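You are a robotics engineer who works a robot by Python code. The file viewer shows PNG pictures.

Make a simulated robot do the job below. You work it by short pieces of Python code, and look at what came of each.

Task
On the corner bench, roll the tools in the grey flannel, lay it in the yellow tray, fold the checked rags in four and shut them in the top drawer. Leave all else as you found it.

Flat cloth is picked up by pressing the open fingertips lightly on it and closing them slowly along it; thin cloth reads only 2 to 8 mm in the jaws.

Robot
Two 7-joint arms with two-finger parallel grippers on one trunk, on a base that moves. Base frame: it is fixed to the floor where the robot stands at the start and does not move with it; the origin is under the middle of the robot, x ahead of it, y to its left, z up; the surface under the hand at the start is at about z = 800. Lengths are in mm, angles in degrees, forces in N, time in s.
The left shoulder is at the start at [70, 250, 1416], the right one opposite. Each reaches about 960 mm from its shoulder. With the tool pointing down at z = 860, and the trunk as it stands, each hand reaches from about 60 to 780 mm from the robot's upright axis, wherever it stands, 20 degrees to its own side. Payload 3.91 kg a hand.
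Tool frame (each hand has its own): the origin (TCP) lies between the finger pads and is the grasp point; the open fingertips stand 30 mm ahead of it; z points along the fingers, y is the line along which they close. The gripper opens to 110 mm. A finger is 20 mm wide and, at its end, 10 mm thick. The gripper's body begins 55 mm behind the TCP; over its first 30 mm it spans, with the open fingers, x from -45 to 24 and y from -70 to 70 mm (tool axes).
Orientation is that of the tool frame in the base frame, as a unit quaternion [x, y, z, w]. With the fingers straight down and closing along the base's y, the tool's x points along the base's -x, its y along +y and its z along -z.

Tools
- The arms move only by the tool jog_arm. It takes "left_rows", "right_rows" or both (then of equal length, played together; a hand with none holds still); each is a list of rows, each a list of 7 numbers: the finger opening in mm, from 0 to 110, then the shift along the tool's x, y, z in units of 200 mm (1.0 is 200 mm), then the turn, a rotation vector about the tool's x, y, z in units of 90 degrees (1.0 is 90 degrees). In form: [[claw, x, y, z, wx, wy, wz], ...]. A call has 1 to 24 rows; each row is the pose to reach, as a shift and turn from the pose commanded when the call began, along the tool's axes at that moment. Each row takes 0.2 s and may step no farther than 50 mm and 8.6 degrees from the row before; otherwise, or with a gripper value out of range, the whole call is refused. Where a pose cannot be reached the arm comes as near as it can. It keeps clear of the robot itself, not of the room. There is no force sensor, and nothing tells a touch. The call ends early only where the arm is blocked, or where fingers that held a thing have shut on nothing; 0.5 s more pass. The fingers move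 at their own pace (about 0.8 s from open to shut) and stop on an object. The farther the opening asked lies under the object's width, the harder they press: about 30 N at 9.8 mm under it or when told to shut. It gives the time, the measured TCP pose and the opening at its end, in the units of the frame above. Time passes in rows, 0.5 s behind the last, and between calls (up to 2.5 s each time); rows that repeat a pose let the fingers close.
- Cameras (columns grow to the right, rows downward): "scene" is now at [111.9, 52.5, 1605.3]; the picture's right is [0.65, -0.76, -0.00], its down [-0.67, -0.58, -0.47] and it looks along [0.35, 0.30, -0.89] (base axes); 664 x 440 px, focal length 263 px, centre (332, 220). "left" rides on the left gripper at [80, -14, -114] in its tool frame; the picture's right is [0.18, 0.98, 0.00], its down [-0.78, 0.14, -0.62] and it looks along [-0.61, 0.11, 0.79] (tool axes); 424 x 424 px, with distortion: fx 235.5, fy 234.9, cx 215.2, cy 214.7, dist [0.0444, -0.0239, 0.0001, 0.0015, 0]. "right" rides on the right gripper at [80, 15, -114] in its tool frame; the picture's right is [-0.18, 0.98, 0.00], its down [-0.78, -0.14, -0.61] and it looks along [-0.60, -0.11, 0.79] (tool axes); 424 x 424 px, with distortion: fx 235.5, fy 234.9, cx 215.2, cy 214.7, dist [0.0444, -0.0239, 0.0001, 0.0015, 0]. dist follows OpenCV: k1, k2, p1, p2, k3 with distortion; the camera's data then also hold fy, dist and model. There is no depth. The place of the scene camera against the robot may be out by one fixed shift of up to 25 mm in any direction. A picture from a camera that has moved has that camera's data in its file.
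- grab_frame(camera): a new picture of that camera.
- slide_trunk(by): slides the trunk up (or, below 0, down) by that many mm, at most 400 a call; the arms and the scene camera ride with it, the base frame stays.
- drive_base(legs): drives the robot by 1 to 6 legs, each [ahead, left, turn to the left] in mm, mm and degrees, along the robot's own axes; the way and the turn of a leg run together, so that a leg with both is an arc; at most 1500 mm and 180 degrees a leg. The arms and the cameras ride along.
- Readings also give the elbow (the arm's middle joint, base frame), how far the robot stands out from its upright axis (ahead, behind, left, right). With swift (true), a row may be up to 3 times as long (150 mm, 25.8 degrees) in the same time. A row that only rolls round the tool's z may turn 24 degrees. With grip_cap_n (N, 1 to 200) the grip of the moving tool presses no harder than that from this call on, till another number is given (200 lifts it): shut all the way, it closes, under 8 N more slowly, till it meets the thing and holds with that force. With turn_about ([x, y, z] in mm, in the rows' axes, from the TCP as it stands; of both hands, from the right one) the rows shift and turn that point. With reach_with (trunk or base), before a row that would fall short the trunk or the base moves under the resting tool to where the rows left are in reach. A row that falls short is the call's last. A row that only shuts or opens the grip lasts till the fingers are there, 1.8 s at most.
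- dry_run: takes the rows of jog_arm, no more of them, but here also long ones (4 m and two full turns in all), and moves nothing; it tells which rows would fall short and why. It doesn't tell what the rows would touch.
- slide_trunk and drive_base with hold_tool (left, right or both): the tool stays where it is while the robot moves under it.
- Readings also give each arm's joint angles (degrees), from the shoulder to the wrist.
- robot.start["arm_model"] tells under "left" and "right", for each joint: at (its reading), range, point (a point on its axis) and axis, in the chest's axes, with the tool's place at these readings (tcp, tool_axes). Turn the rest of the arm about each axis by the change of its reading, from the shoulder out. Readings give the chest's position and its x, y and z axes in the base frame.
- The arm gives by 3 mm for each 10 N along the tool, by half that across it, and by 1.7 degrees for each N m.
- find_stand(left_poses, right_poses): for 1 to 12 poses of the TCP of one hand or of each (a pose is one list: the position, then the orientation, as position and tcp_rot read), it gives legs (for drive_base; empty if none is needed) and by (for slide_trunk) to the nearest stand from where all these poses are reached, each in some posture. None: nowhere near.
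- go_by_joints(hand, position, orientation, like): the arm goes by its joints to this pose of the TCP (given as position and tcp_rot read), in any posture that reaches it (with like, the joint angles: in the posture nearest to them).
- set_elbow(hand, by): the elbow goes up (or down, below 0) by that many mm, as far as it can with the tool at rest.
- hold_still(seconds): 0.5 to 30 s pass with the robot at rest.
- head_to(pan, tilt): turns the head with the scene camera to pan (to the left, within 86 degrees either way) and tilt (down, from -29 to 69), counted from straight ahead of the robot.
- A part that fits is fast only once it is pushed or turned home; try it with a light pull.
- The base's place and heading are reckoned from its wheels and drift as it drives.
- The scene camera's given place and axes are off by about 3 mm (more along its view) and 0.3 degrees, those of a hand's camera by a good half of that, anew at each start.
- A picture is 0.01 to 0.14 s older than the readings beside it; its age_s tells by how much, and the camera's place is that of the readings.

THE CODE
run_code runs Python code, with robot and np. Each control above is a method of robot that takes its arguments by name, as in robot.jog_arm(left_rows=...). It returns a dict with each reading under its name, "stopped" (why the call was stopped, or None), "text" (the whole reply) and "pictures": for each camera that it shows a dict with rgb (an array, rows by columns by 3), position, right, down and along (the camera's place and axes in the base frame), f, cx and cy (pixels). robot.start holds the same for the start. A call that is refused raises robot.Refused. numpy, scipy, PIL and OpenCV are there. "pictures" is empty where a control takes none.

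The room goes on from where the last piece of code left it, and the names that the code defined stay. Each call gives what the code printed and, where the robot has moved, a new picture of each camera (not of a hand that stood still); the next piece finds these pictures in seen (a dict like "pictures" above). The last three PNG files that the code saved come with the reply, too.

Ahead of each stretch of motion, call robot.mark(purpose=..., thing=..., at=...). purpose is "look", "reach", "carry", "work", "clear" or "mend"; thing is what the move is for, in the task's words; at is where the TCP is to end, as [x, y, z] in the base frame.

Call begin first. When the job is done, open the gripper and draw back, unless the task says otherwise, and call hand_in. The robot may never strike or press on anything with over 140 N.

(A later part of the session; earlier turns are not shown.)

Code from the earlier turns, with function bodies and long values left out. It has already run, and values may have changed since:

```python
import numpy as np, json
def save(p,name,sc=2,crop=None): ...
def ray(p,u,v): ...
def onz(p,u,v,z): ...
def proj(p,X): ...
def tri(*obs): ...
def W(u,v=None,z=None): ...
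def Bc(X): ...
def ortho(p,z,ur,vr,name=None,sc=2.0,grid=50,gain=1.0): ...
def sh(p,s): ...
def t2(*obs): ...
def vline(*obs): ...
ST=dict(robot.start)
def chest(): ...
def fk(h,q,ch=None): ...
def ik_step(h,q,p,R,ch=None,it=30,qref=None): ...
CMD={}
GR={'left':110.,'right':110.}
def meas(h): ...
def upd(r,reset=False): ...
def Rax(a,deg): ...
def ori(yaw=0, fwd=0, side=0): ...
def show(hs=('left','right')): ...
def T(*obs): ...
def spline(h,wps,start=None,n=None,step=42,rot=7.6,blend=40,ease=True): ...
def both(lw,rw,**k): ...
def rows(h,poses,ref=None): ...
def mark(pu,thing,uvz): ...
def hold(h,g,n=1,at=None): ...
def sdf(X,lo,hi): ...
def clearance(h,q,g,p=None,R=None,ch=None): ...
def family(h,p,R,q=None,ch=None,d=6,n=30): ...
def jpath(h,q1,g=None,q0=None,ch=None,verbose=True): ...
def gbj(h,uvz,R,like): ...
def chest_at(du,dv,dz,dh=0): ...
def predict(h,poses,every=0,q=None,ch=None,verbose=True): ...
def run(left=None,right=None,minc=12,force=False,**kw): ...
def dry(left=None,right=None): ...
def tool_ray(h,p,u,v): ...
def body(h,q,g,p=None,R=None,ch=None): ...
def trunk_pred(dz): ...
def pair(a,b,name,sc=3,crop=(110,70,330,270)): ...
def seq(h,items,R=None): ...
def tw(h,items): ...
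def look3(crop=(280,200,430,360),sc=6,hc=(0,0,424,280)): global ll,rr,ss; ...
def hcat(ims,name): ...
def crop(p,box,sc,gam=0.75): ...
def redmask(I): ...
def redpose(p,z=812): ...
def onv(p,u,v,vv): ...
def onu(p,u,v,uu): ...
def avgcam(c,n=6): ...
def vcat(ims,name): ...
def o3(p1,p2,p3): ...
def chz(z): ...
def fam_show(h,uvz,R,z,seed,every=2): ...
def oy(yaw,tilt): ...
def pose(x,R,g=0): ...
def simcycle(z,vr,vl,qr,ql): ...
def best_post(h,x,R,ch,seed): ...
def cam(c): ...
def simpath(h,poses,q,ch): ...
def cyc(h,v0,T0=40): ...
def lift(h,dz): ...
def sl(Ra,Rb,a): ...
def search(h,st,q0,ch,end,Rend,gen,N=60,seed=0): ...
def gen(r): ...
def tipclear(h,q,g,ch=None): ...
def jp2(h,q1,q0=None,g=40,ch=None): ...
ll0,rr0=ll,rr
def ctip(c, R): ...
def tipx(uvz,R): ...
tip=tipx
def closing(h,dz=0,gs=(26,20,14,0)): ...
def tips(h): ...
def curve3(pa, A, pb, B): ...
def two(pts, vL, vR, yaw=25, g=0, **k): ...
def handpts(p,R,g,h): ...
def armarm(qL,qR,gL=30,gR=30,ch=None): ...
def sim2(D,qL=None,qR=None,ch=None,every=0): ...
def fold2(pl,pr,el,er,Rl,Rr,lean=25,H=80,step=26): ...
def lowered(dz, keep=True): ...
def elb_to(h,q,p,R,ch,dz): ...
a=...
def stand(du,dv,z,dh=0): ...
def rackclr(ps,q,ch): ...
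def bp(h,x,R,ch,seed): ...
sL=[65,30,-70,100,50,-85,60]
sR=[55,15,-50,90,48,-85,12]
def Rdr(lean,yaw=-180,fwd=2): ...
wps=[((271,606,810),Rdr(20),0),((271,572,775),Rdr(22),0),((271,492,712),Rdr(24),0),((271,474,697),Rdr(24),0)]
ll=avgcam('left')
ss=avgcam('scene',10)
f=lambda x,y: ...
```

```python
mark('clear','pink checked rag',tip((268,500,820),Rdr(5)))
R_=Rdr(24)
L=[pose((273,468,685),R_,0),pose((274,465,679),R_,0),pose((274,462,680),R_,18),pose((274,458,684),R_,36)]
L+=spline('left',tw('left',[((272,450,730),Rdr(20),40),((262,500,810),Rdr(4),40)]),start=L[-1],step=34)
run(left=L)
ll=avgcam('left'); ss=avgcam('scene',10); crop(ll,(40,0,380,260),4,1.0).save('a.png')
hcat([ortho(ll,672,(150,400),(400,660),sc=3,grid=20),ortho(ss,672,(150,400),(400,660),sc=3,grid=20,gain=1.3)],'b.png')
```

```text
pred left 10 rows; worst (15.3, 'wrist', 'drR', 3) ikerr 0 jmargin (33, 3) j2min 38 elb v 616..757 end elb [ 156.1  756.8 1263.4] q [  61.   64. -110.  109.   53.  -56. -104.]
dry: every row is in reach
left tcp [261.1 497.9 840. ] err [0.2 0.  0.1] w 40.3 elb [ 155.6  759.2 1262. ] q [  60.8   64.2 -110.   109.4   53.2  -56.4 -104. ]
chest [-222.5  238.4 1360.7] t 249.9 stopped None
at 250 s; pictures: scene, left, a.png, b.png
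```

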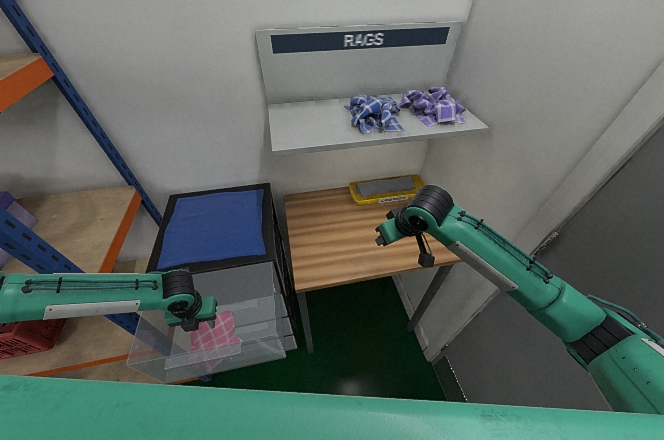

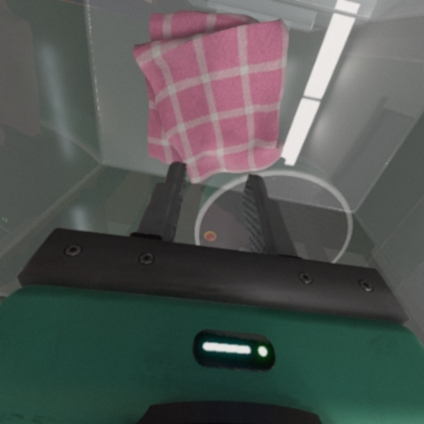

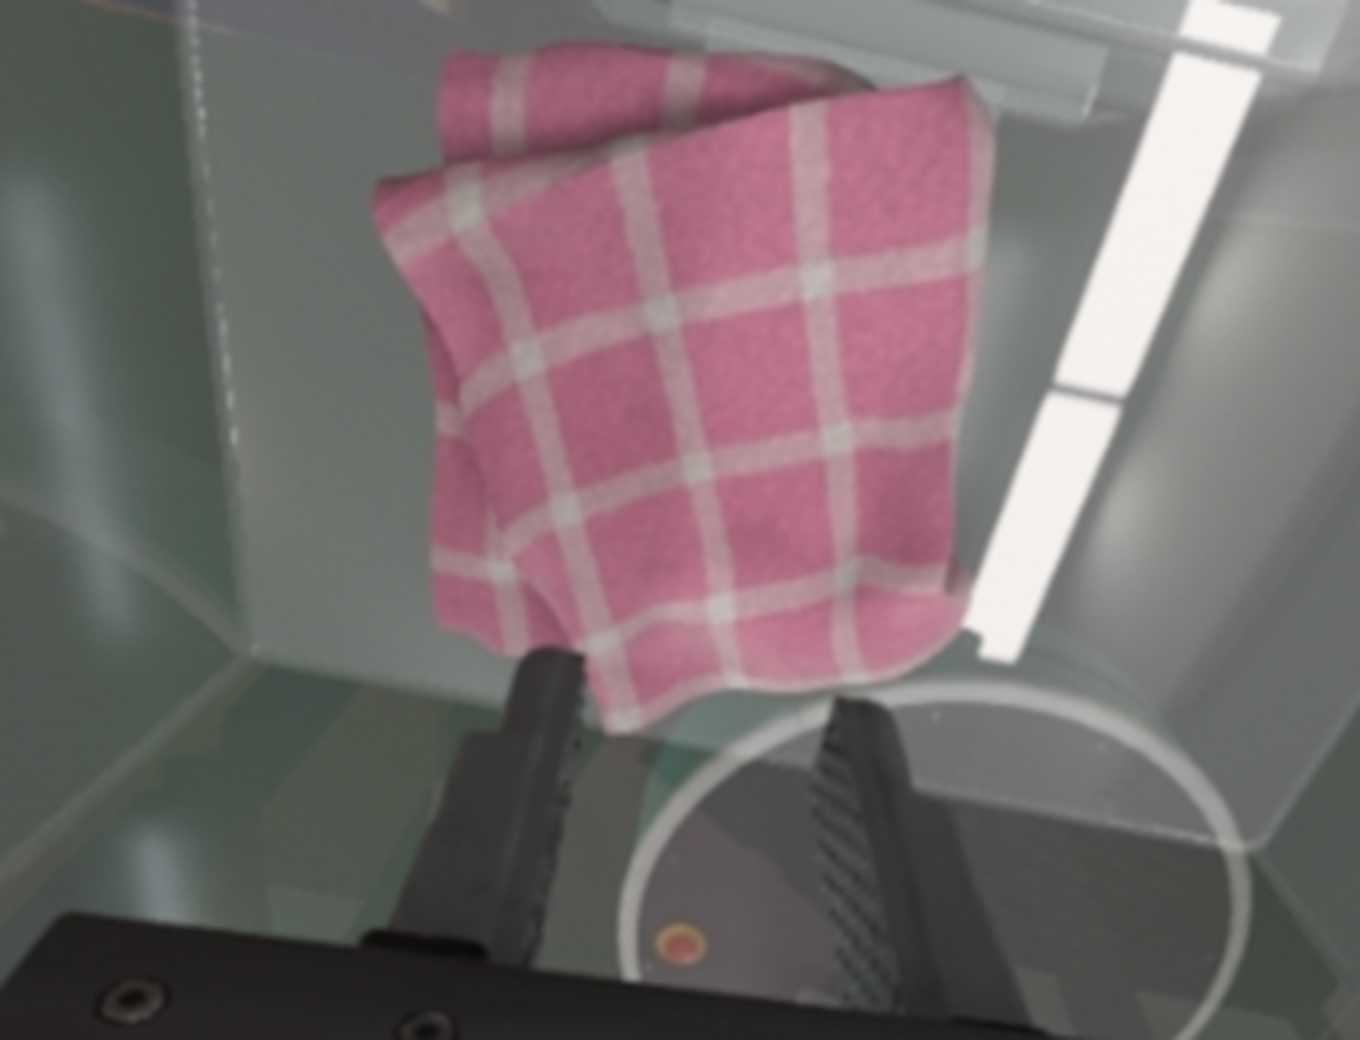

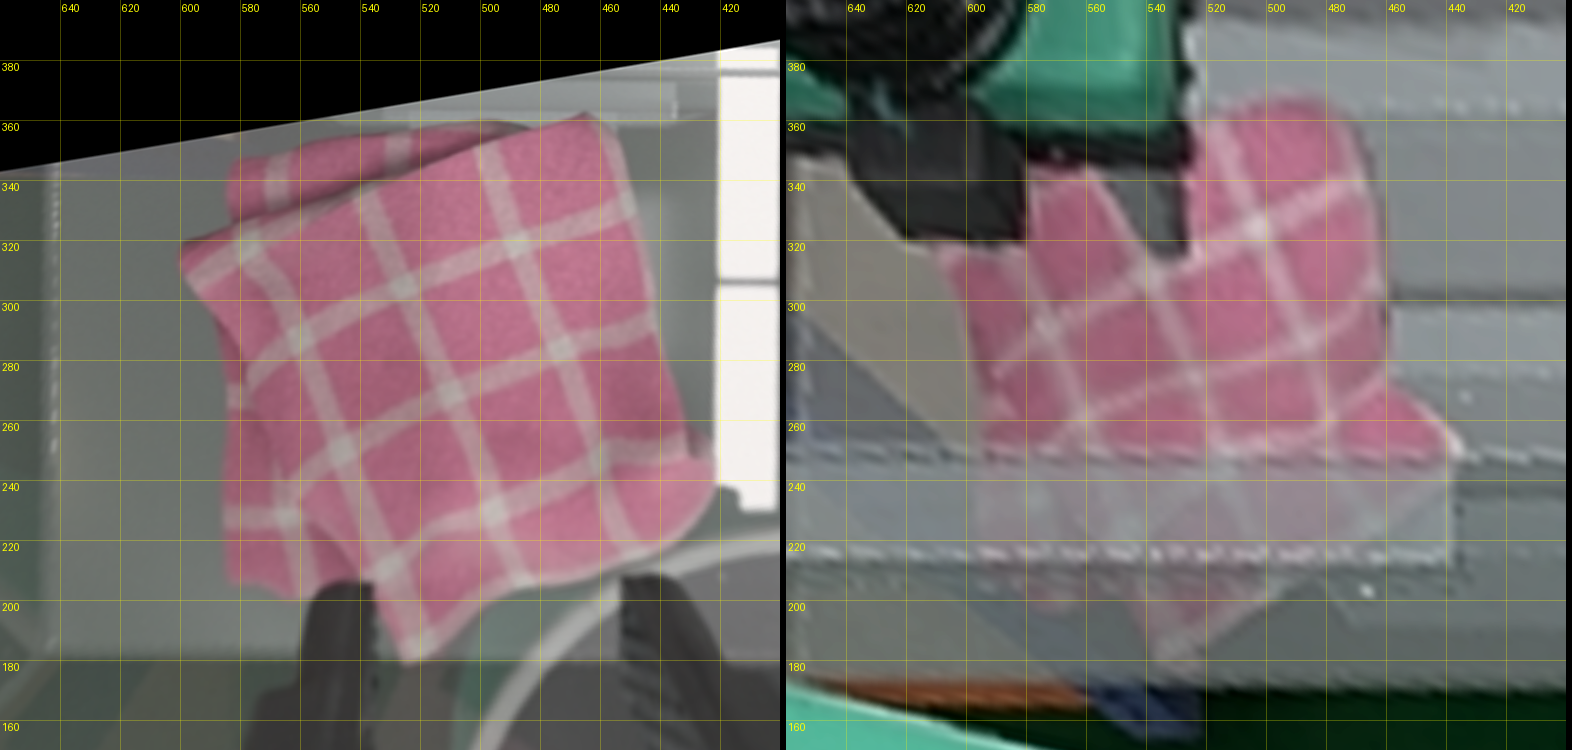

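```python
ss=avgcam('scene',10)
hcat([ortho(ss,1202,(480,720),(-200,40),sc=3,grid=20,gain=1.2),ortho(rr0,1201,(480,720),(-200,40),sc=3,grid=20)],'b.png')
hcat([crop(rr0,(0,80,150,230),6,1.0),crop(ss,(335,80,475,145),7,0.8)],'a.png')
```

```text
at 250 s; pictures: b.png, a.png
```

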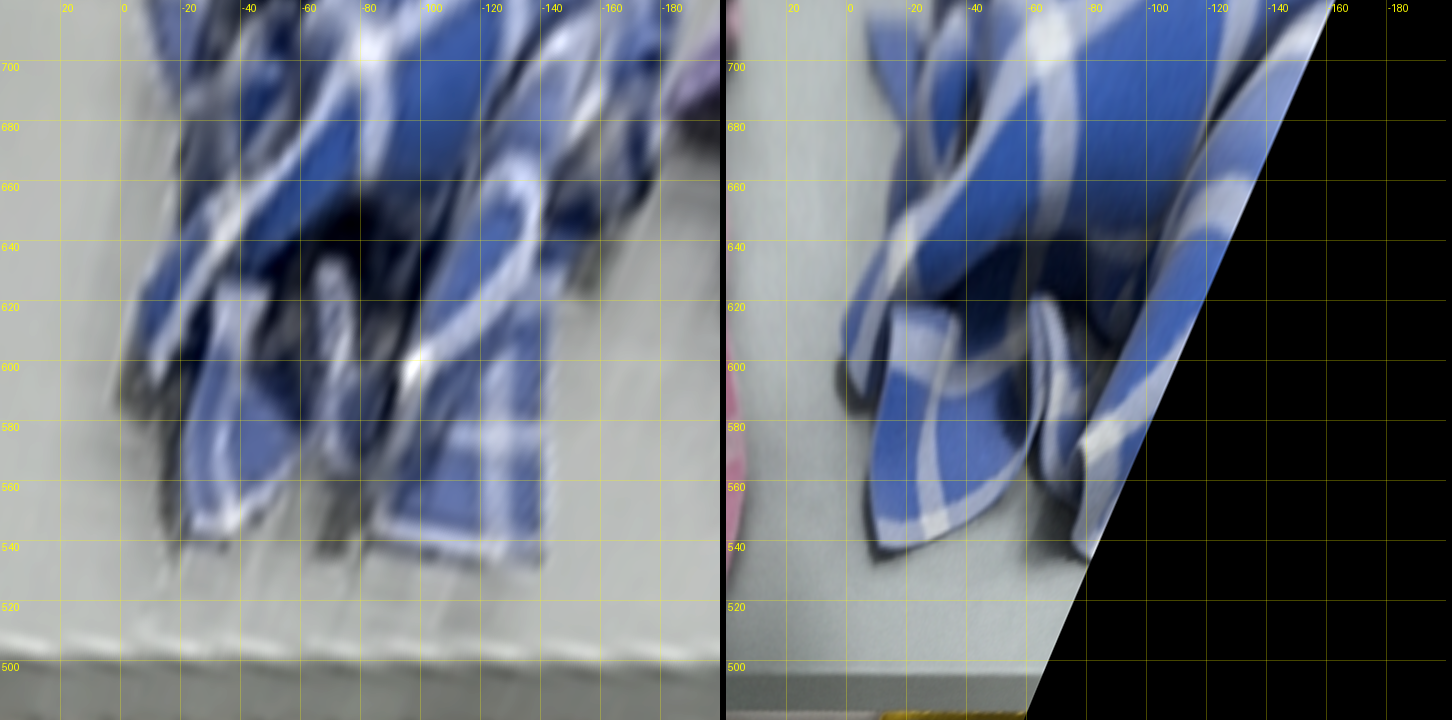

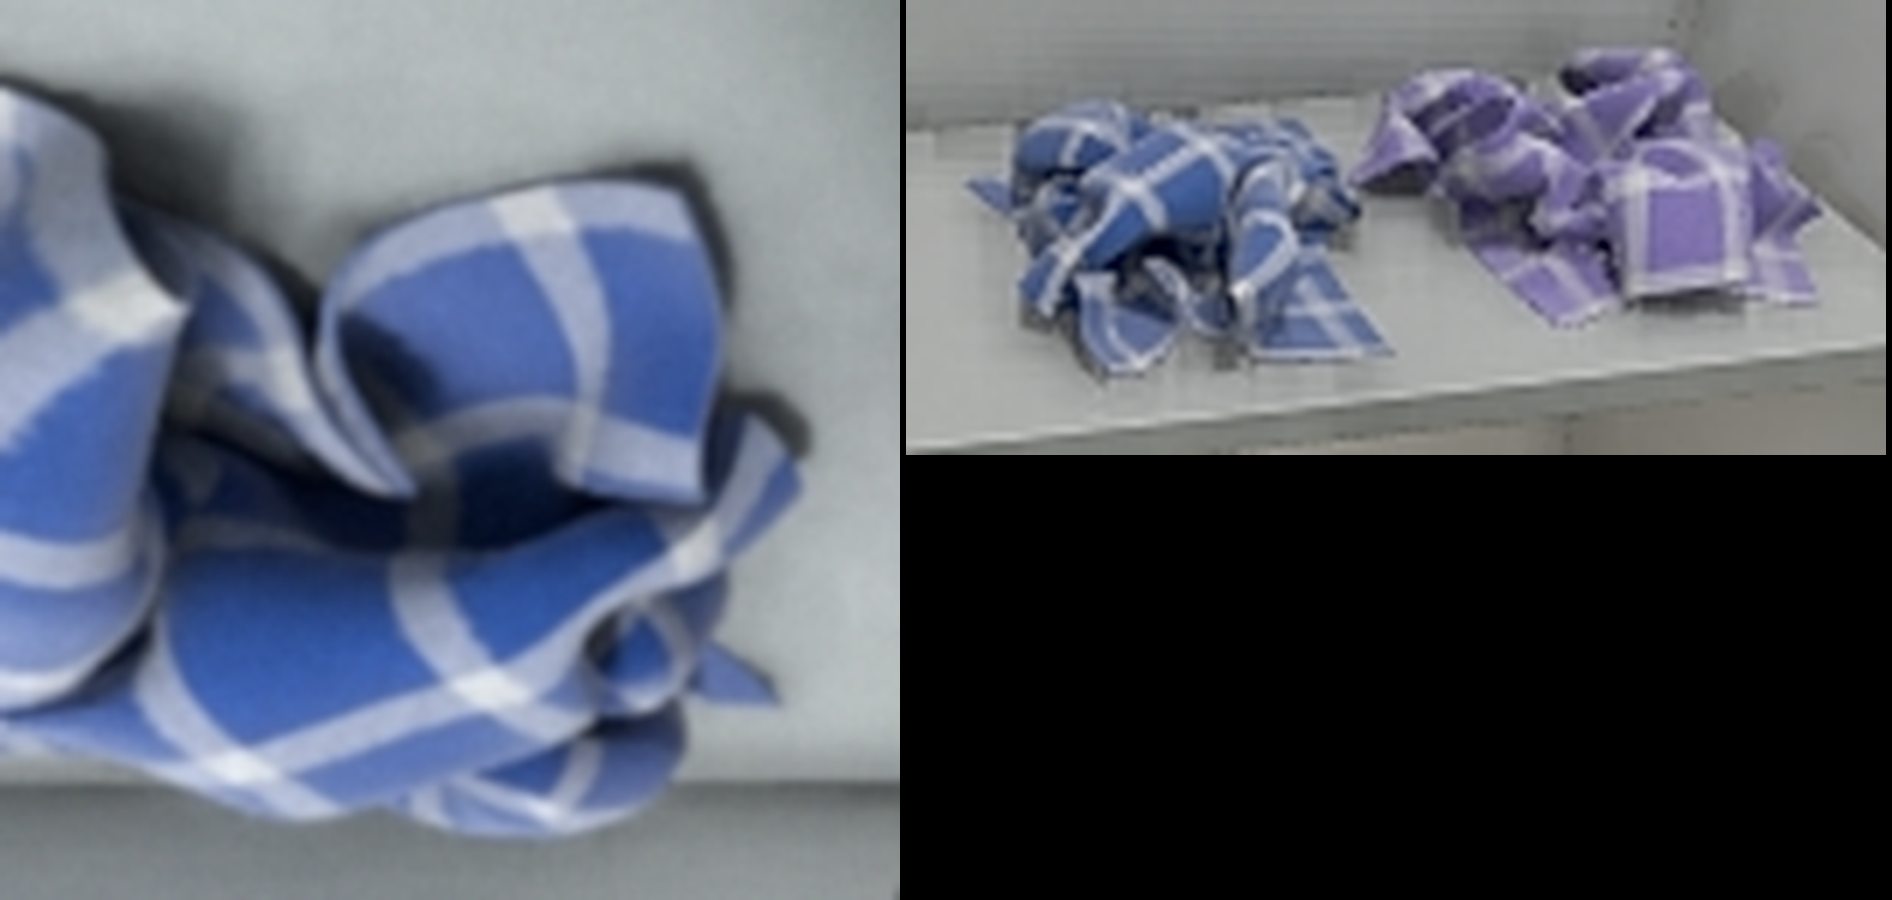

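```python
c0,C0=chest(); ch=chest()
RL2=oy(-18,20); RR2=oy(12,20)
xL=(528,-10,1262); xR=(515,-160,1262)
qR0=np.array(ST['right_joint angles']); qL0=np.array(ST['left_joint angles'])
# right: jog
ps=spline('right',tw('right',[((390,-100,1210),oy(14,27),31),((455,-145,1262),oy(12,22),31),(xR,RR2,31)]))
predict('right',ps,every=3)
def cycR(x0,R0,vR=-28):
    st=pose(x0,R0); return [st]+spline('right',tw('right',[((540,x0[1],1240),R0),((460,vR+10,1242),oy(22,28)),((319,vR+18,1127),oy(25,20)),((338,vR+10,1088),oy(25,21)),((525,vR,935),oy(25,30)),((505,vR,905),oy(24,28)),((344,vR+10,808),oy(17,20))]),start=st)
def cycL(x0,R0,vL=169):
    st=pose(x0,R0); return [st]+spline('left',tw('left',[((540,x0[1]+20,1240),R0),((466,vL+10,1245),oy(-22,28)),((325,vL+18,1130),oy(-25,20)),((344,vL+10,1091),oy(-25,21)),((531,vL,938),oy(-25,30)),((520,vL,908),oy(-24,28)),((368,vL+15,812),oy(-18,20))]),start=st)
for q in family('right',W(tip((548,-122,1203),RR2)),RR2,q=sR,d=6,n=8): print('R',np.round(q),Bc(fk('right',q)[2][3]),simpath('right',cycR((548,-122,1203),RR2),q,ch)[:4])
for q in family('left',W(tip((565,-30,1205),RL2)),RL2,q=sL,d=6,n=8): print('L',np.round(q),Bc(fk('left',q)[2][3]),simpath('left',cycL((565,-30,1205),RL2),q,ch)[:4])
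```

```text
right 2 tcp [ 328.3  -63.7 1127. ] elb [ -21.3 -291.2 1144. ] q [ 49.  33. -45. 110.  50. -93.  23.] (30.8, 'upper', 'wallR')
  right 5 tcp [ 374.  -100.4 1225.2] elb [  23.9 -291.6 1198.5] q [ 60.  31. -41. 101.  57. -98.  18.] (30.4, 'upper', 'wallR')
  right 8 tcp [ 452.3 -148.  1287.3] elb [  81.6 -264.5 1270.7] q [  74.   24.  -43.   76.   58. -102.    8.] (57.5, 'upper', 'wallR')
 pred right 11 rows; worst (29.4, 'upper', 'wallR', 4) ikerr 0 jmargin (13, 6) j2min 19 elb v -293..-233 end elb [ 111.7 -232.7 1304.7] q [ 80.  19. -45.  59.  56. -98.   1.]
R [ 96.  19. -96.  52.  95. -71.   6.] [ 115.6 -229.9 1401. ] (33, 2, -8, 0)
R [ 94.  19. -89.  52.  90. -74.   6.] [ 116.6 -230.8 1385.6] (34, 2, -11, 0)
R [ 91.  19. -83.  52.  84. -76.   6.] [ 117.8 -230.1 1370.1] (34, 2, -11, 0)
R [ 88.  18. -77.  52.  79. -79.   5.] [ 119.2 -227.8 1354.7] (33, 2, -8, 0)
R [ 86.  18. -71.  52.  74. -82.   5.] [ 120.9 -223.9 1339.6] (31, 6, -2, 0)
R [ 83.  17. -64.  52.  68. -84.   4.] [ 122.9 -218.4 1324.9] (28, 6, 7, 0)
R [ 81.  16. -58.  52.  63. -87.   3.] [ 125.  -211.4 1310.8] (23, 6, 20, 0)
R [ 79.  14. -52.  52.  58. -89.   1.] [ 127.3 -202.9 1297.5] (18, 6, 37, 0)
R [ 77.  12. -46.  52.  52. -92.  -0.] [ 129.8 -192.9 1285.1] (14, 6, 37, 0)
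R [ 75.  10. -40.  52.  47. -94.  -2.] [ 132.5 -181.7 1273.9] (9, 6, 37, 0)
R [ 74.   8. -34.  52.  41. -96.  -4.] [ 135.2 -169.3 1264. ] (4, 6, 37, 0)
R [ 72.   6. -29.  52.  35. -97.  -6.] [ 138.  -155.9 1255.4] (0, 6, 37, 0)
R [ 71.   4. -23.  52.  29. -99.  -9.] [ 140.8 -141.7 1248.4] (1, 6, 37, 0)
R [  70.    1.  -17.   52.   24. -100.  -11.] [ 143.7 -126.8 1243. ] (0, 6, 37, 0)
R [  70.   -1.  -12.   52.   18. -101.  -14.] [ 146.4 -111.5 1239.3] (1, 6, 37, 0)
R [  69.   -4.   -6.   52.   12. -102.  -17.] [ 149.2  -95.9 1237.2] (0, 6, 37, 0)
R [  69.   -6.   -1.   52.    6. -102.  -19.] [ 151.8  -80.2 1236.8] (0, 6, 37, 0)
L [ 101.  -10. -116.   32.  107.  -70.   37.] [ 255.8  277.  1429.5] (5, 2, 29, 0)
L [ 100.   -9. -110.   32.  101.  -71.   38.] [ 258.9  279.9 1421. ] (6, 2, 29, 0)
L [  98.   -9. -104.   32.   95.  -73.   38.] [ 261.4  282.1 1412. ] (6, 2, 29, 0)
L [ 96.  -8. -98.  32.  89. -75.  38.] [ 263.3  283.5 1402.6] (7, 2, 29, 0)
L [ 95.  -8. -92.  32.  82. -77.  38.] [ 264.5  284.  1393. ] (7, 2, 29, 0)
L [ 93.  -8. -86.  32.  76. -79.  38.] [ 265.1  283.7 1383.4] (7, 2, 29, 0)
L [ 91.  -8. -80.  32.  70. -80.  37.] [ 265.   282.5 1373.7] (7, 2, 29, 0)
L [ 90.  -9. -74.  32.  64. -82.  36.] [ 264.1  280.4 1364.2] (6, 2, 29, 0)
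L [ 88.  -9. -68.  32.  58. -84.  36.] [ 262.7  277.6 1355. ] (6, 2, 29, 0)
L [ 86. -10. -62.  32.  52. -85.  34.] [ 260.5  273.8 1346.3] (5, 2, 29, 0)
L [ 85. -11. -56.  32.  45. -86.  33.] [ 257.7  269.4 1338. ] (4, 2, 29, 0)
L [ 84. -12. -50.  32.  39. -88.  32.] [ 254.3  264.4 1330.5] (1, 6, 29, 0)
L [ 82. -13. -43.  32.  33. -89.  30.] [ 250.4  258.7 1323.6] (1, 6, 29, 0)
L [ 81. -14. -37.  32.  27. -90.  29.] [ 245.9  252.5 1317.7] (0, 6, 29, 0)
L [ 80. -16. -31.  32.  21. -90.  27.] [ 241.1  245.8 1312.6] (-1, 2, 29, 0)
L [ 79. -17. -25.  32.  14. -91.  25.] [ 235.9  238.8 1308.5] (-2, 2, 29, 0)
L [ 79. -19. -19.  32.   8. -91.  24.] [ 230.4  231.6 1305.4] (-4, 2, 29, 0)
at 250 s; pictures: none, as the robot has not moved
```

```python
RL2=oy(-35,22); xL=(528,-2,1262)
for q in family('left',W(tip((563,-30,1205),RL2)),RL2,q=sL,d=8,n=4): print('L',np.round(q),Bc(fk('left',q)[2][3]),simpath('left',cycL((563,-30,1205),RL2),q,ch)[:4])
qtL,e=ik_step('left',[88,-3,-75,45,68,-82,25],W(tip(xL,RL2)),RL2,it=100); print(np.round(qtL))
for x,R in (((262,470,930),ori(-150,2)),((300,330,1050),ori(-110,8)),((380,180,1200),ori(-70,14)),):
    ps=spline('left',tw('left',[((262,490,900),ori(-170,2),34),(x,R,32)])); c,e,q=predict('left',ps); print(jp2('left',qtL,q))
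ps=spline('left',tw('left',[((265,470,930),ori(-160,2),34),((330,260,1130),ori(-105,12),32),((450,60,1262),oy(-45,22),32),(xL,RL2,32)]))
predict('left',ps,every=3)
```

```text
L [  97.   -3. -100.   39.   94.  -69.   24.] [ 277.   316.6 1409. ] (12, 2, 29, 0)
L [ 95.  -3. -92.  39.  86. -72.  24.] [ 279.2  317.7 1392.7] (12, 2, 29, 0)
L [ 92.  -3. -84.  39.  78. -75.  23.] [ 279.9  316.9 1376.2] (12, 2, 29, 0)
L [ 89.  -3. -76.  39.  70. -78.  22.] [ 279.1  314.  1359.8] (12, 2, 29, 0)
L [ 86.  -4. -68.  39.  62. -81.  21.] [ 276.8  309.3 1343.9] (11, 2, 29, 0)
L [ 84.  -6. -60.  39.  54. -83.  19.] [ 273.   302.6 1329. ] (9, 2, 29, 0)
L [ 82.  -7. -52.  39.  46. -86.  17.] [ 267.9  294.3 1315.4] (3, 6, 29, 0)
L [ 79.  -9. -44.  39.  38. -88.  15.] [ 261.5  284.5 1303.4] (1, 6, 29, 0)
L [ 78. -11. -36.  39.  30. -89.  13.] [ 254.   273.5 1293.4] (1, 6, 29, 0)
[ 91.   4. -72.  56.  70. -86.  30.]
 pred left 6 rows; worst (57.2, 'body', 'drF', 0) ikerr 0 jmargin (21, 4) j2min 66 elb v 766..787 end elb [ 132.4  785.2 1303.7] q [  68.   72. -102.  123.   63.  -66.  -77.]
((-11.6, 'body', 'shelf'), (-10.7, 'shelf'), [(359, 410, 987), (475, 296, 1063), (533, 169, 1163), (532, 44, 1261)])
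 pred left 12 rows; worst (48.4, 'upper', 'rack', 11) ikerr 0 jmargin (19, 4) j2min 54 elb v 696..785 end elb [ 224.5  695.7 1303. ] q [ 77.  54. -90. 125.  69. -85. -23.]
((25.2, 'body', 'shelf'), (-11.5, 'shelf'), [(362, 276, 1107), (443, 192, 1160), (495, 109, 1220), (517, 30, 1274)])
 pred left 17 rows; worst (44.3, 'upper', 'rack', 10) ikerr 0 jmargin (17, 6) j2min 30 elb v 544..784 end elb [ 297.6  544.4 1360.3] q [ 89.  30. -81. 104.  77. -98.  17.]
((116.2, 'body', 'shelf'), (37.0, 'shelf'), [(401, 144, 1244), (444, 96, 1263), (480, 53, 1279), (510, 16, 1288)])
  left 2 tcp [263.9 473.2 940.3] elb [ 138.2  780.1 1298.1] q [  67.   70. -104.  121.   61.  -65.  -90.] (107.5, 'fore', 'rack')
  left 5 tcp [ 283.5  401.5 1025.1] elb [ 174.   752.3 1305.3] q [ 73.  64. -96. 125.  66. -75. -62.] (90.0, 'upper', 'rack')
  left 8 tcp [ 306.7  319.8 1102.6] elb [ 231.   689.4 1315. ] q [ 80.  53. -90. 124.  71. -85. -34.] (45.2, 'upper', 'rack')
  left 11 tcp [ 334.7  242.4 1171.2] elb [ 274.1  615.4 1333.9] q [ 85.  41. -84. 116.  76. -93. -10.] (70.5, 'upper', 'rack')
  left 14 tcp [ 375.1  176.6 1216. ] elb [ 292.8  562.4 1342.3] q [ 86.  33. -79. 105.  78. -91.   6.] (105.6, 'body', 'shelf')
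  left 17 tcp [ 415.6  110.9 1260.6] elb [ 304.   504.7 1354.5] q [ 88.  24. -75.  92.  77. -90.  23.] (118.0, 'body', 'shelf')
  left 20 tcp [ 474.1   41.4 1289.8] elb [ 305.1  426.7 1371.8] q [ 91.  13. -74.  73.  74. -87.  33.] (126.0, 'body', 'shelf')
 pred left 23 rows; worst (45.2, 'upper', 'rack', 8) ikerr 0 jmargin (18, 4) j2min 4 elb v 366..780 end elb [ 294.9  366.1 1383.1] q [ 92.   4. -75.  56.  72. -85.  31.]
at 250 s; pictures: none, as the robot has not moved
```

```python
Lp=ps
Rp=spline('right',tw('right',[((390,-100,1210),oy(14,27),31),((455,-145,1262),oy(12,22),31),(xR,RR2,31)]),n=16)
Rp=hold('right',GR['right'],4)+Rp
D=dict(left=Lp,right=Rp); sim2(D)
mark('reach','blue checked rag',tip(xL,RL2))
run(**D)
ll=avgcam('left'); rr=avgcam('right'); pair(ll,rr,'p.png',2,(0,20,424,260))
hcat([ortho(ll,1202,(480,660),(-190,40),sc=3.3,grid=20),ortho(rr,1199,(480,660),(-190,40),sc=3.3,grid=20)],'b.png')
```

```text
23 rows; arm-arm (49.1, 'body', 'box', 22) | L [(19, 2), (45.3, 'upper', 'rack', 8), 0] [ 92.   4. -75.  56.  72. -84.  30.] | R [(13, 6), (31.1, 'upper', 'wallR', 10), 0] [ 80.  18. -45.  58.  56. -98.   0.]
 pred left 23 rows; worst (45.2, 'upper', 'rack', 8) ikerr 0 jmargin (18, 4) j2min 4 elb v 366..780 end elb [ 294.9  366.1 1383.1] q [ 92.   4. -75.  56.  72. -85.  31.]
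 pred right 20 rows; worst (29.3, 'upper', 'wallR', 10) ikerr 0 jmargin (13, 6) j2min 19 elb v -293..-233 end elb [ 111.7 -232.7 1304.6] q [ 80.  19. -45.  59.  56. -98.   1.]
dry: every row is in reach
left tcp [ 518.2    2.8 1289.5] err [-0.5 -1.7 -0.3] w 31.4 elb [ 295.1  370.6 1381. ] q [ 92.2   4.7 -74.8  57.3  71.7 -85.1  31.2]
right tcp [ 503.7 -162.9 1291. ] err [-1.3 -0.8  0.8] w 30.7 elb [ 109.5 -232.2 1302.1] q [ 79.1  18.9 -44.1  60.7  56.  -99.1   0.9]
chest [-220.7  236.2 1360.3] t 255.6 stopped None
at 256 s; pictures: scene, right, left, p.png, b.png
```

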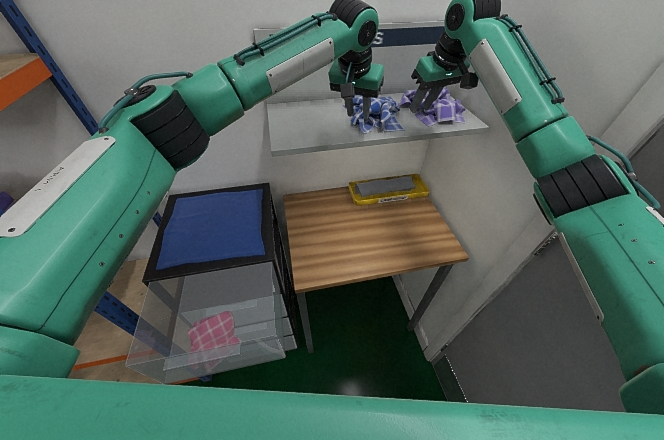

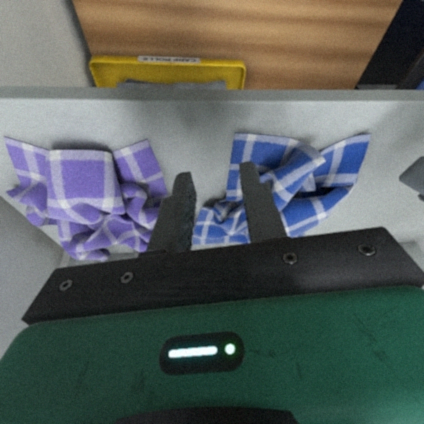

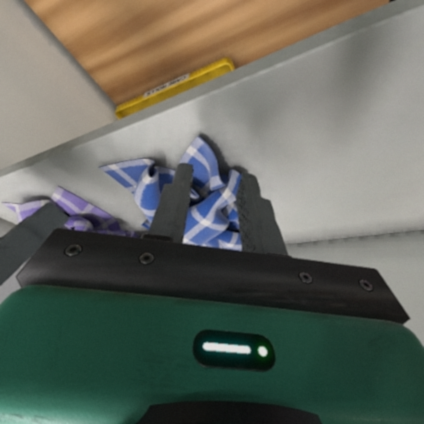

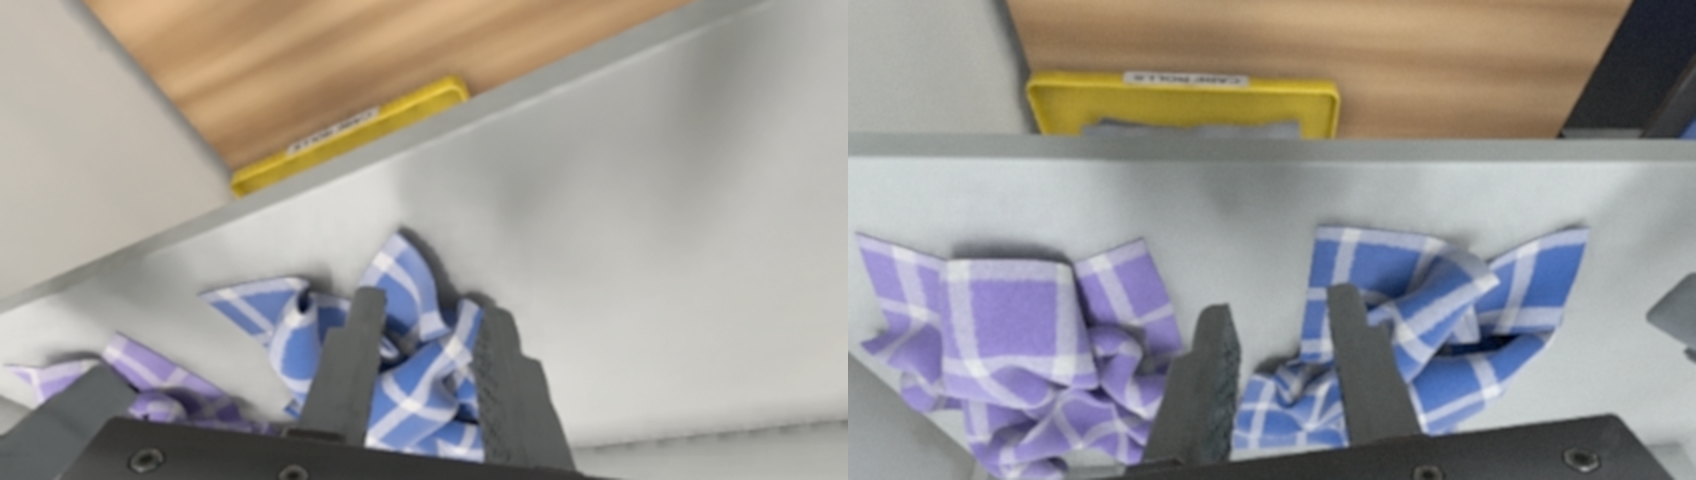

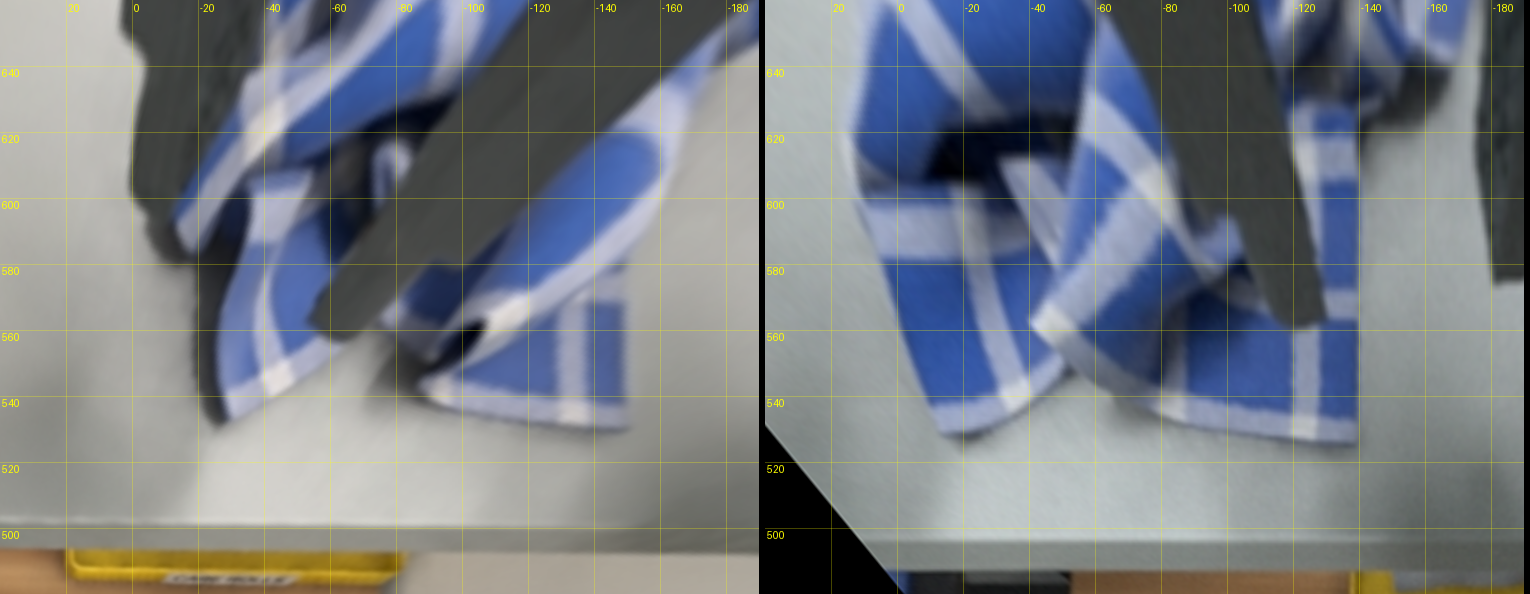

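```python
RL2=oy(-28,20); cL=np.array((548,-33,1200.2))
mark('reach','blue checked rag',tip(ctip(cL,RL2),RL2))
L=spline('left',tw('left',[(ctip(cL+(-3,2,26),RL2),RL2,34)]),step=26)+[pose(ctip(cL+(0,0,9),RL2),RL2,34),pose(ctip(cL,RL2),RL2,34)]
Rp=spline('right',tw('right',[((520,-180,1262),RR2,31)]),n=2)
sim2(dict(left=L,right=Rp)); run(left=L,right=Rp)
ll=cam('left'); a=crop(ll,(120,100,300,240),4,1.0)
e=Bc(meas('left')[0]-CMD['left'][0])[2]
if 1.0<e<4.5:
    mark('work','blue checked rag',tip(ctip(cL,RL2),RL2))
    run(left=closing('left',0,(26,19,12,0)),grip_cap_n=22)
hcat([a,crop(cam('left'),(120,100,300,240),4,1.0)],'a.png')
```

```text
6 rows; arm-arm (36.5, 'box', 'body', 3) | L [(9, 2), (68.3, 'body', 'shelf', 5), 0] [ 90.  -6. -77.  37.  70. -80.  29.] | R [(17, 6), (87.9, 'upper', 'wallR', 1), 0] [ 80.  18. -44.  56.  56. -98.  -2.]
 pred left 6 rows; worst (68.3, 'body', 'shelf', 5) ikerr 0 jmargin (17, 2) j2min -6 elb v 297..356 end elb [ 275.3  298.  1365. ] q [ 90.  -6. -77.  38.  70. -81.  30.]
Traceback (most recent call last):
  File "code149", line 5, in <module>
    sim2(dict(left=L,right=Rp)); run(left=L,right=Rp)
                                 ~~~^^^^^^^^^^^^^^^^^
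  File "code18", line 21, in run
    if not predict.ok and not force: raise RuntimeError('near a joint limit, not run')
                                     ^^^^^^^^^^^^^^^^^^^^^^^^^^^^^^^^^^^^^^^^^^^^^^^^^
RuntimeError: near a joint limit, not run
at 256 s; pictures: none, as the robot has not moved
```

```python
run(left=L,right=Rp,force=True)
ll=cam('left'); a=crop(ll,(120,100,300,240),4,1.0)
e=Bc(meas('left')[0]-CMD['left'][0])[2]
if 1.0<e<4.5:
    mark('work','blue checked rag',tip(ctip(cL,RL2),RL2))
    run(left=closing('left',0,(26,19,12,0)),grip_cap_n=22,force=True)
hcat([a,crop(cam('left'),(120,100,300,240),4,1.0)],'a.png')
```

```text
pred left 6 rows; worst (68.3, 'body', 'shelf', 5) ikerr 0 jmargin (17, 2) j2min -6 elb v 297..356 end elb [ 275.3  298.  1365. ] q [ 90.  -6. -77.  38.  70. -81.  30.]
 pred right 2 rows; worst (84.5, 'upper', 'wallR', 1) ikerr 0 jmargin (16, 6) j2min 19 elb v -238..-236 end elb [ 112.3 -237.5 1306.7] q [ 80.  19. -44.  57.  56. -98.  -2.]
dry: every row is in reach
left tcp [ 545.6  -34.3 1235.3] err [-1.7 -1.7  3.5] w 33.3 elb [ 272.7  302.6 1369.9] q [ 91.3  -5.5 -78.9  38.2  71.6 -80.   30.4]
right tcp [ 508.8 -183.1 1290.5] err [-1.2 -1.   0.3] w 30.7 elb [ 110.5 -233.4 1307. ] q [ 80.3  19.  -43.9  56.9  56.  -98.2  -2.3]
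chest [-221.5  236.  1356.9] t 257.8 stopped None
 pred left 4 rows; worst (68.3, 'body', 'shelf', 0) ikerr 0 jmargin (17, 2) j2min -6 elb v 297..297 end elb [ 273.9  296.9 1368.3] q [ 91.  -6. -79.  37.  72. -80.  30.]
dry: every row is in reach
left tcp [ 546.4  -34.  1235.4] err [-0.9 -1.4  3.6] w 2.6 elb [ 272.4  300.4 1370. ] q [ 91.3  -5.8 -78.9  37.7  71.4 -80.1  30.2]
chest [-221.6  236.3 1356.9] t 260.0 stopped None
at 260 s; pictures: scene, right, left, a.png
```

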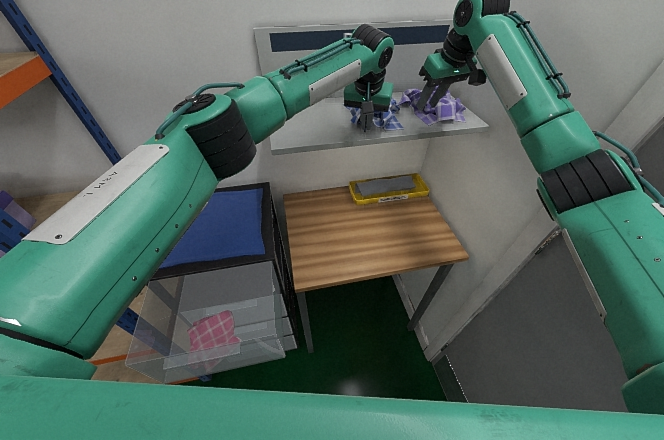

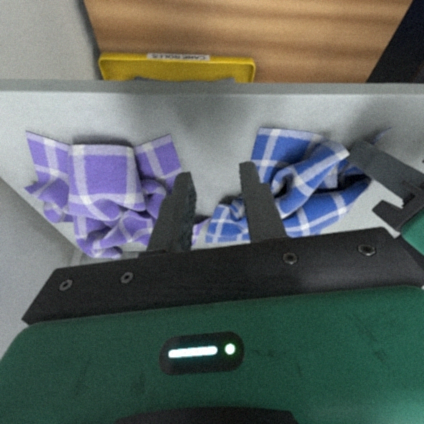

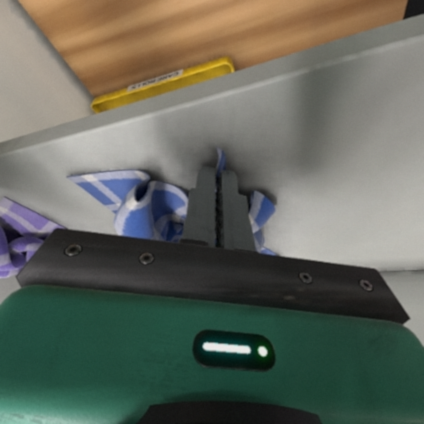

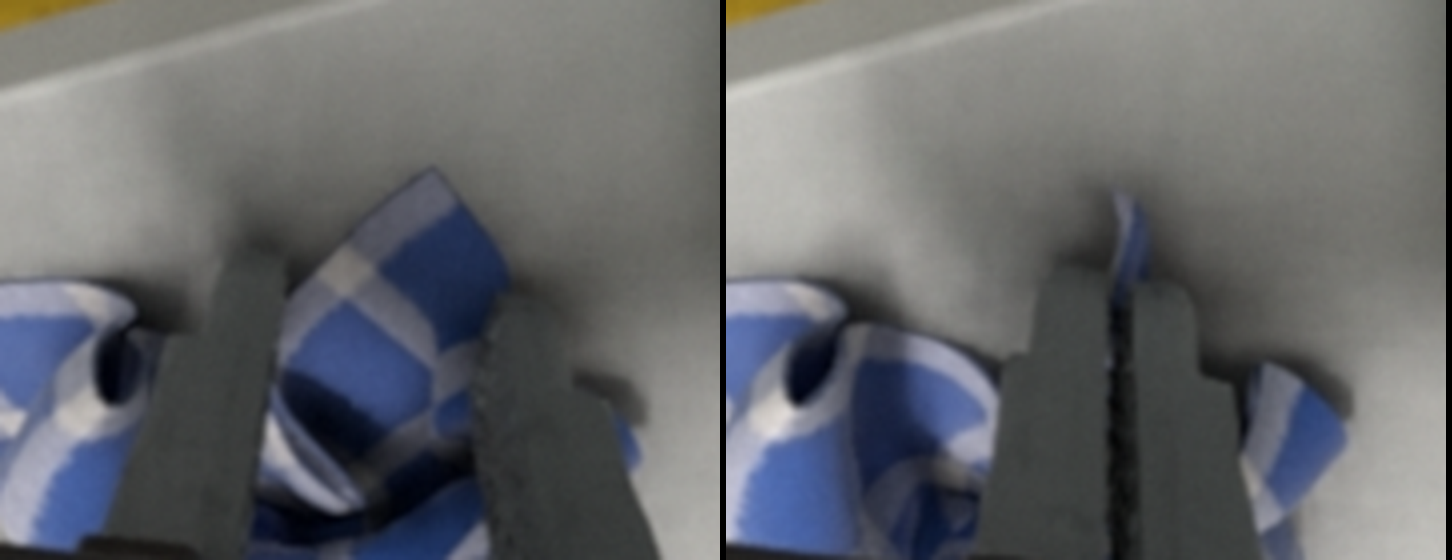

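```python
cR=np.array((541,-122,1197.0))
Lp=spline('left',tw('left',[((552,-33,1220),RL2,0),((535,32,1232),RL2,0)]),step=18)
Rp=spline('right',tw('right',[(ctip(cR+(-6,-4,32),RR2),RR2,31)]),n=len(Lp)-2); Rp=hold('right',31,2)+Rp
D=dict(left=Lp,right=Rp); sim2(D)
mark('reach','blue checked rag',tip(ctip(cR,RR2),RR2))
run(force=True,**D)
ll=avgcam('left'); rr=avgcam('right'); pair(ll,rr,'p.png',2,(0,20,424,260))
ortho(rr,1199,(480,640),(-190,40),'b.png',sc=4,grid=20)
```

```text
6 rows; arm-arm (39.1, 'box', 'body', 0) | L [(10, 2), (77.8, 'body', 'shelf', 0), 0] [ 91.   8. -78.  59.  73. -85.  37.] | R [(17, 6), (89.3, 'upper', 'wallR', 0), 0] [ 80.  13. -46.  52.  54. -94.   0.]
 pred left 6 rows; worst (77.8, 'body', 'shelf', 0) ikerr 0 jmargin (18, 2) j2min -5 elb v 302..391 end elb [ 301.8  391.  1370.6] q [ 91.   8. -78.  60.  73. -85.  38.]
 pred right 6 rows; worst (85.8, 'upper', 'wallR', 0) ikerr 0 jmargin (17, 6) j2min 13 elb v -236..-202 end elb [ 130.5 -201.7 1296.8] q [ 79.  13. -46.  54.  54. -95.   1.]
dry: every row is in reach
left tcp [ 525.2   35.7 1259.9] err [-0.8 -1.1 -0.3] w 2.6 elb [ 300.8  395.  1369. ] q [ 90.7   8.3 -77.1  60.8  71.2 -85.9  38. ]
right tcp [ 534.  -125.8 1261.1] err [-0.1  0.4  0.5] w 30.7 elb [ 127.9 -201.1 1300.1] q [ 79.2  13.8 -46.5  54.5  54.3 -94.5   1.1]
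chest [-220.2  236.5 1359.6] t 262.1 stopped None
at 262 s; pictures: scene, right, left, p.png, b.png
```

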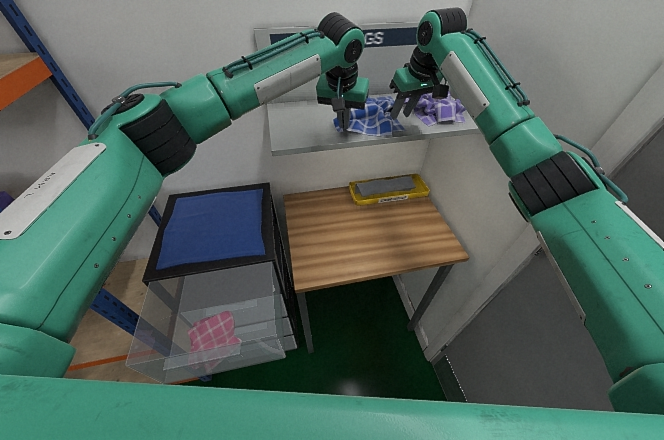

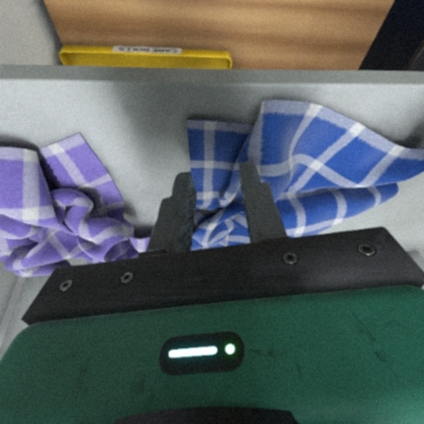

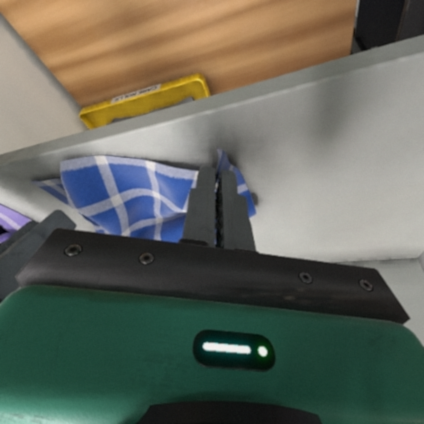

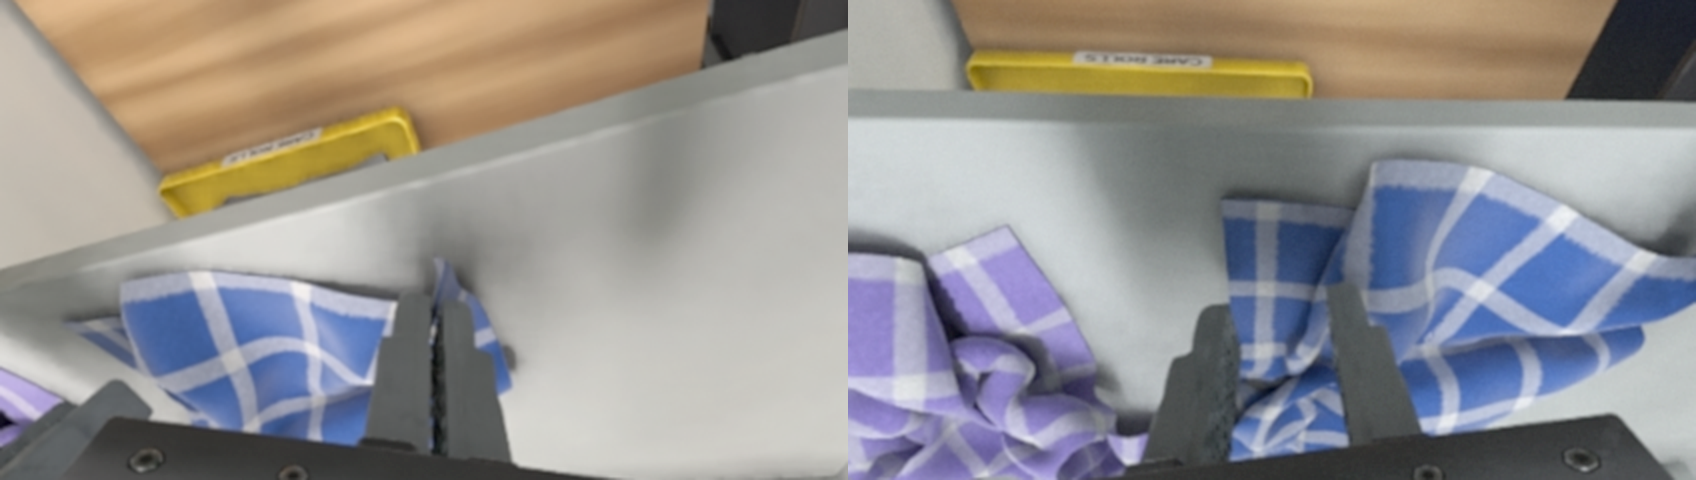

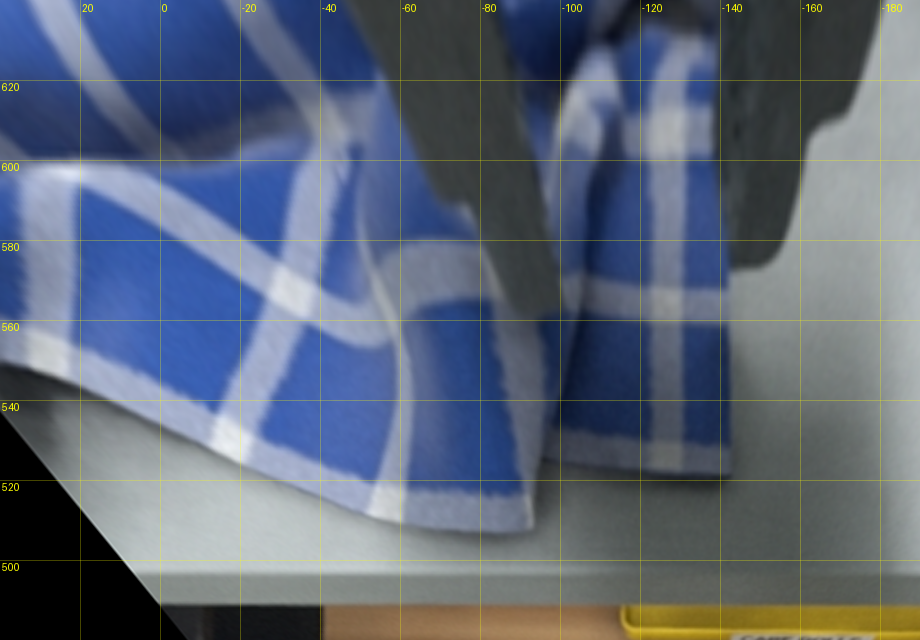

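```python
RR2=oy(8,19); cR=np.array((534.5,-124.5,1197.0))
Lp=spline('left',tw('left',[((530,54,1234),RL2,0)]),n=2)
Rp=[pose(ctip(cR+(-3,-3,27),RR2),RR2,31),pose(ctip(cR+(-1,-2,18),RR2),RR2,31),pose(ctip(cR+(0,-1,8),RR2),RR2,31),pose(ctip(cR,RR2),RR2,31)]
run(left=Lp,right=Rp,force=True)
a=crop(cam('right'),(120,100,300,240),4,1.0); a.save('a.png')
```

```text
pred left 2 rows; worst (97.7, 'body', 'shelf', 0) ikerr 0 jmargin (28, 6) j2min 10 elb v 404..417 end elb [ 306.7  416.7 1366.3] q [ 90.  12. -77.  66.  72. -87.  39.]
 pred right 4 rows; worst (65.8, 'body', 'shelf', 3) ikerr 0 jmargin (20, 6) j2min 14 elb v -204..-202 end elb [ 127.9 -202.5 1281.7] q [ 77.  14. -47.  55.  52. -93.   5.]
dry: every row is in reach
left tcp [ 519.6   57.5 1262.1] err [-1.3 -1.3 -0.1] w 2.6 elb [ 304.6  419.5 1366. ] q [ 90.2  11.9 -76.5  65.8  71.3 -86.9  39.1]
right tcp [ 532.5 -124.4 1230.3] err [-1.6  0.1  1.7] w 30.7 elb [ 125.2 -199.6 1281.9] q [ 76.5  13.7 -47.   55.5  52.1 -93.3   5.6]
chest [-220.7  236.6 1359.7] t 263.4 stopped None
at 263 s; pictures: scene, right, left, a.png
```

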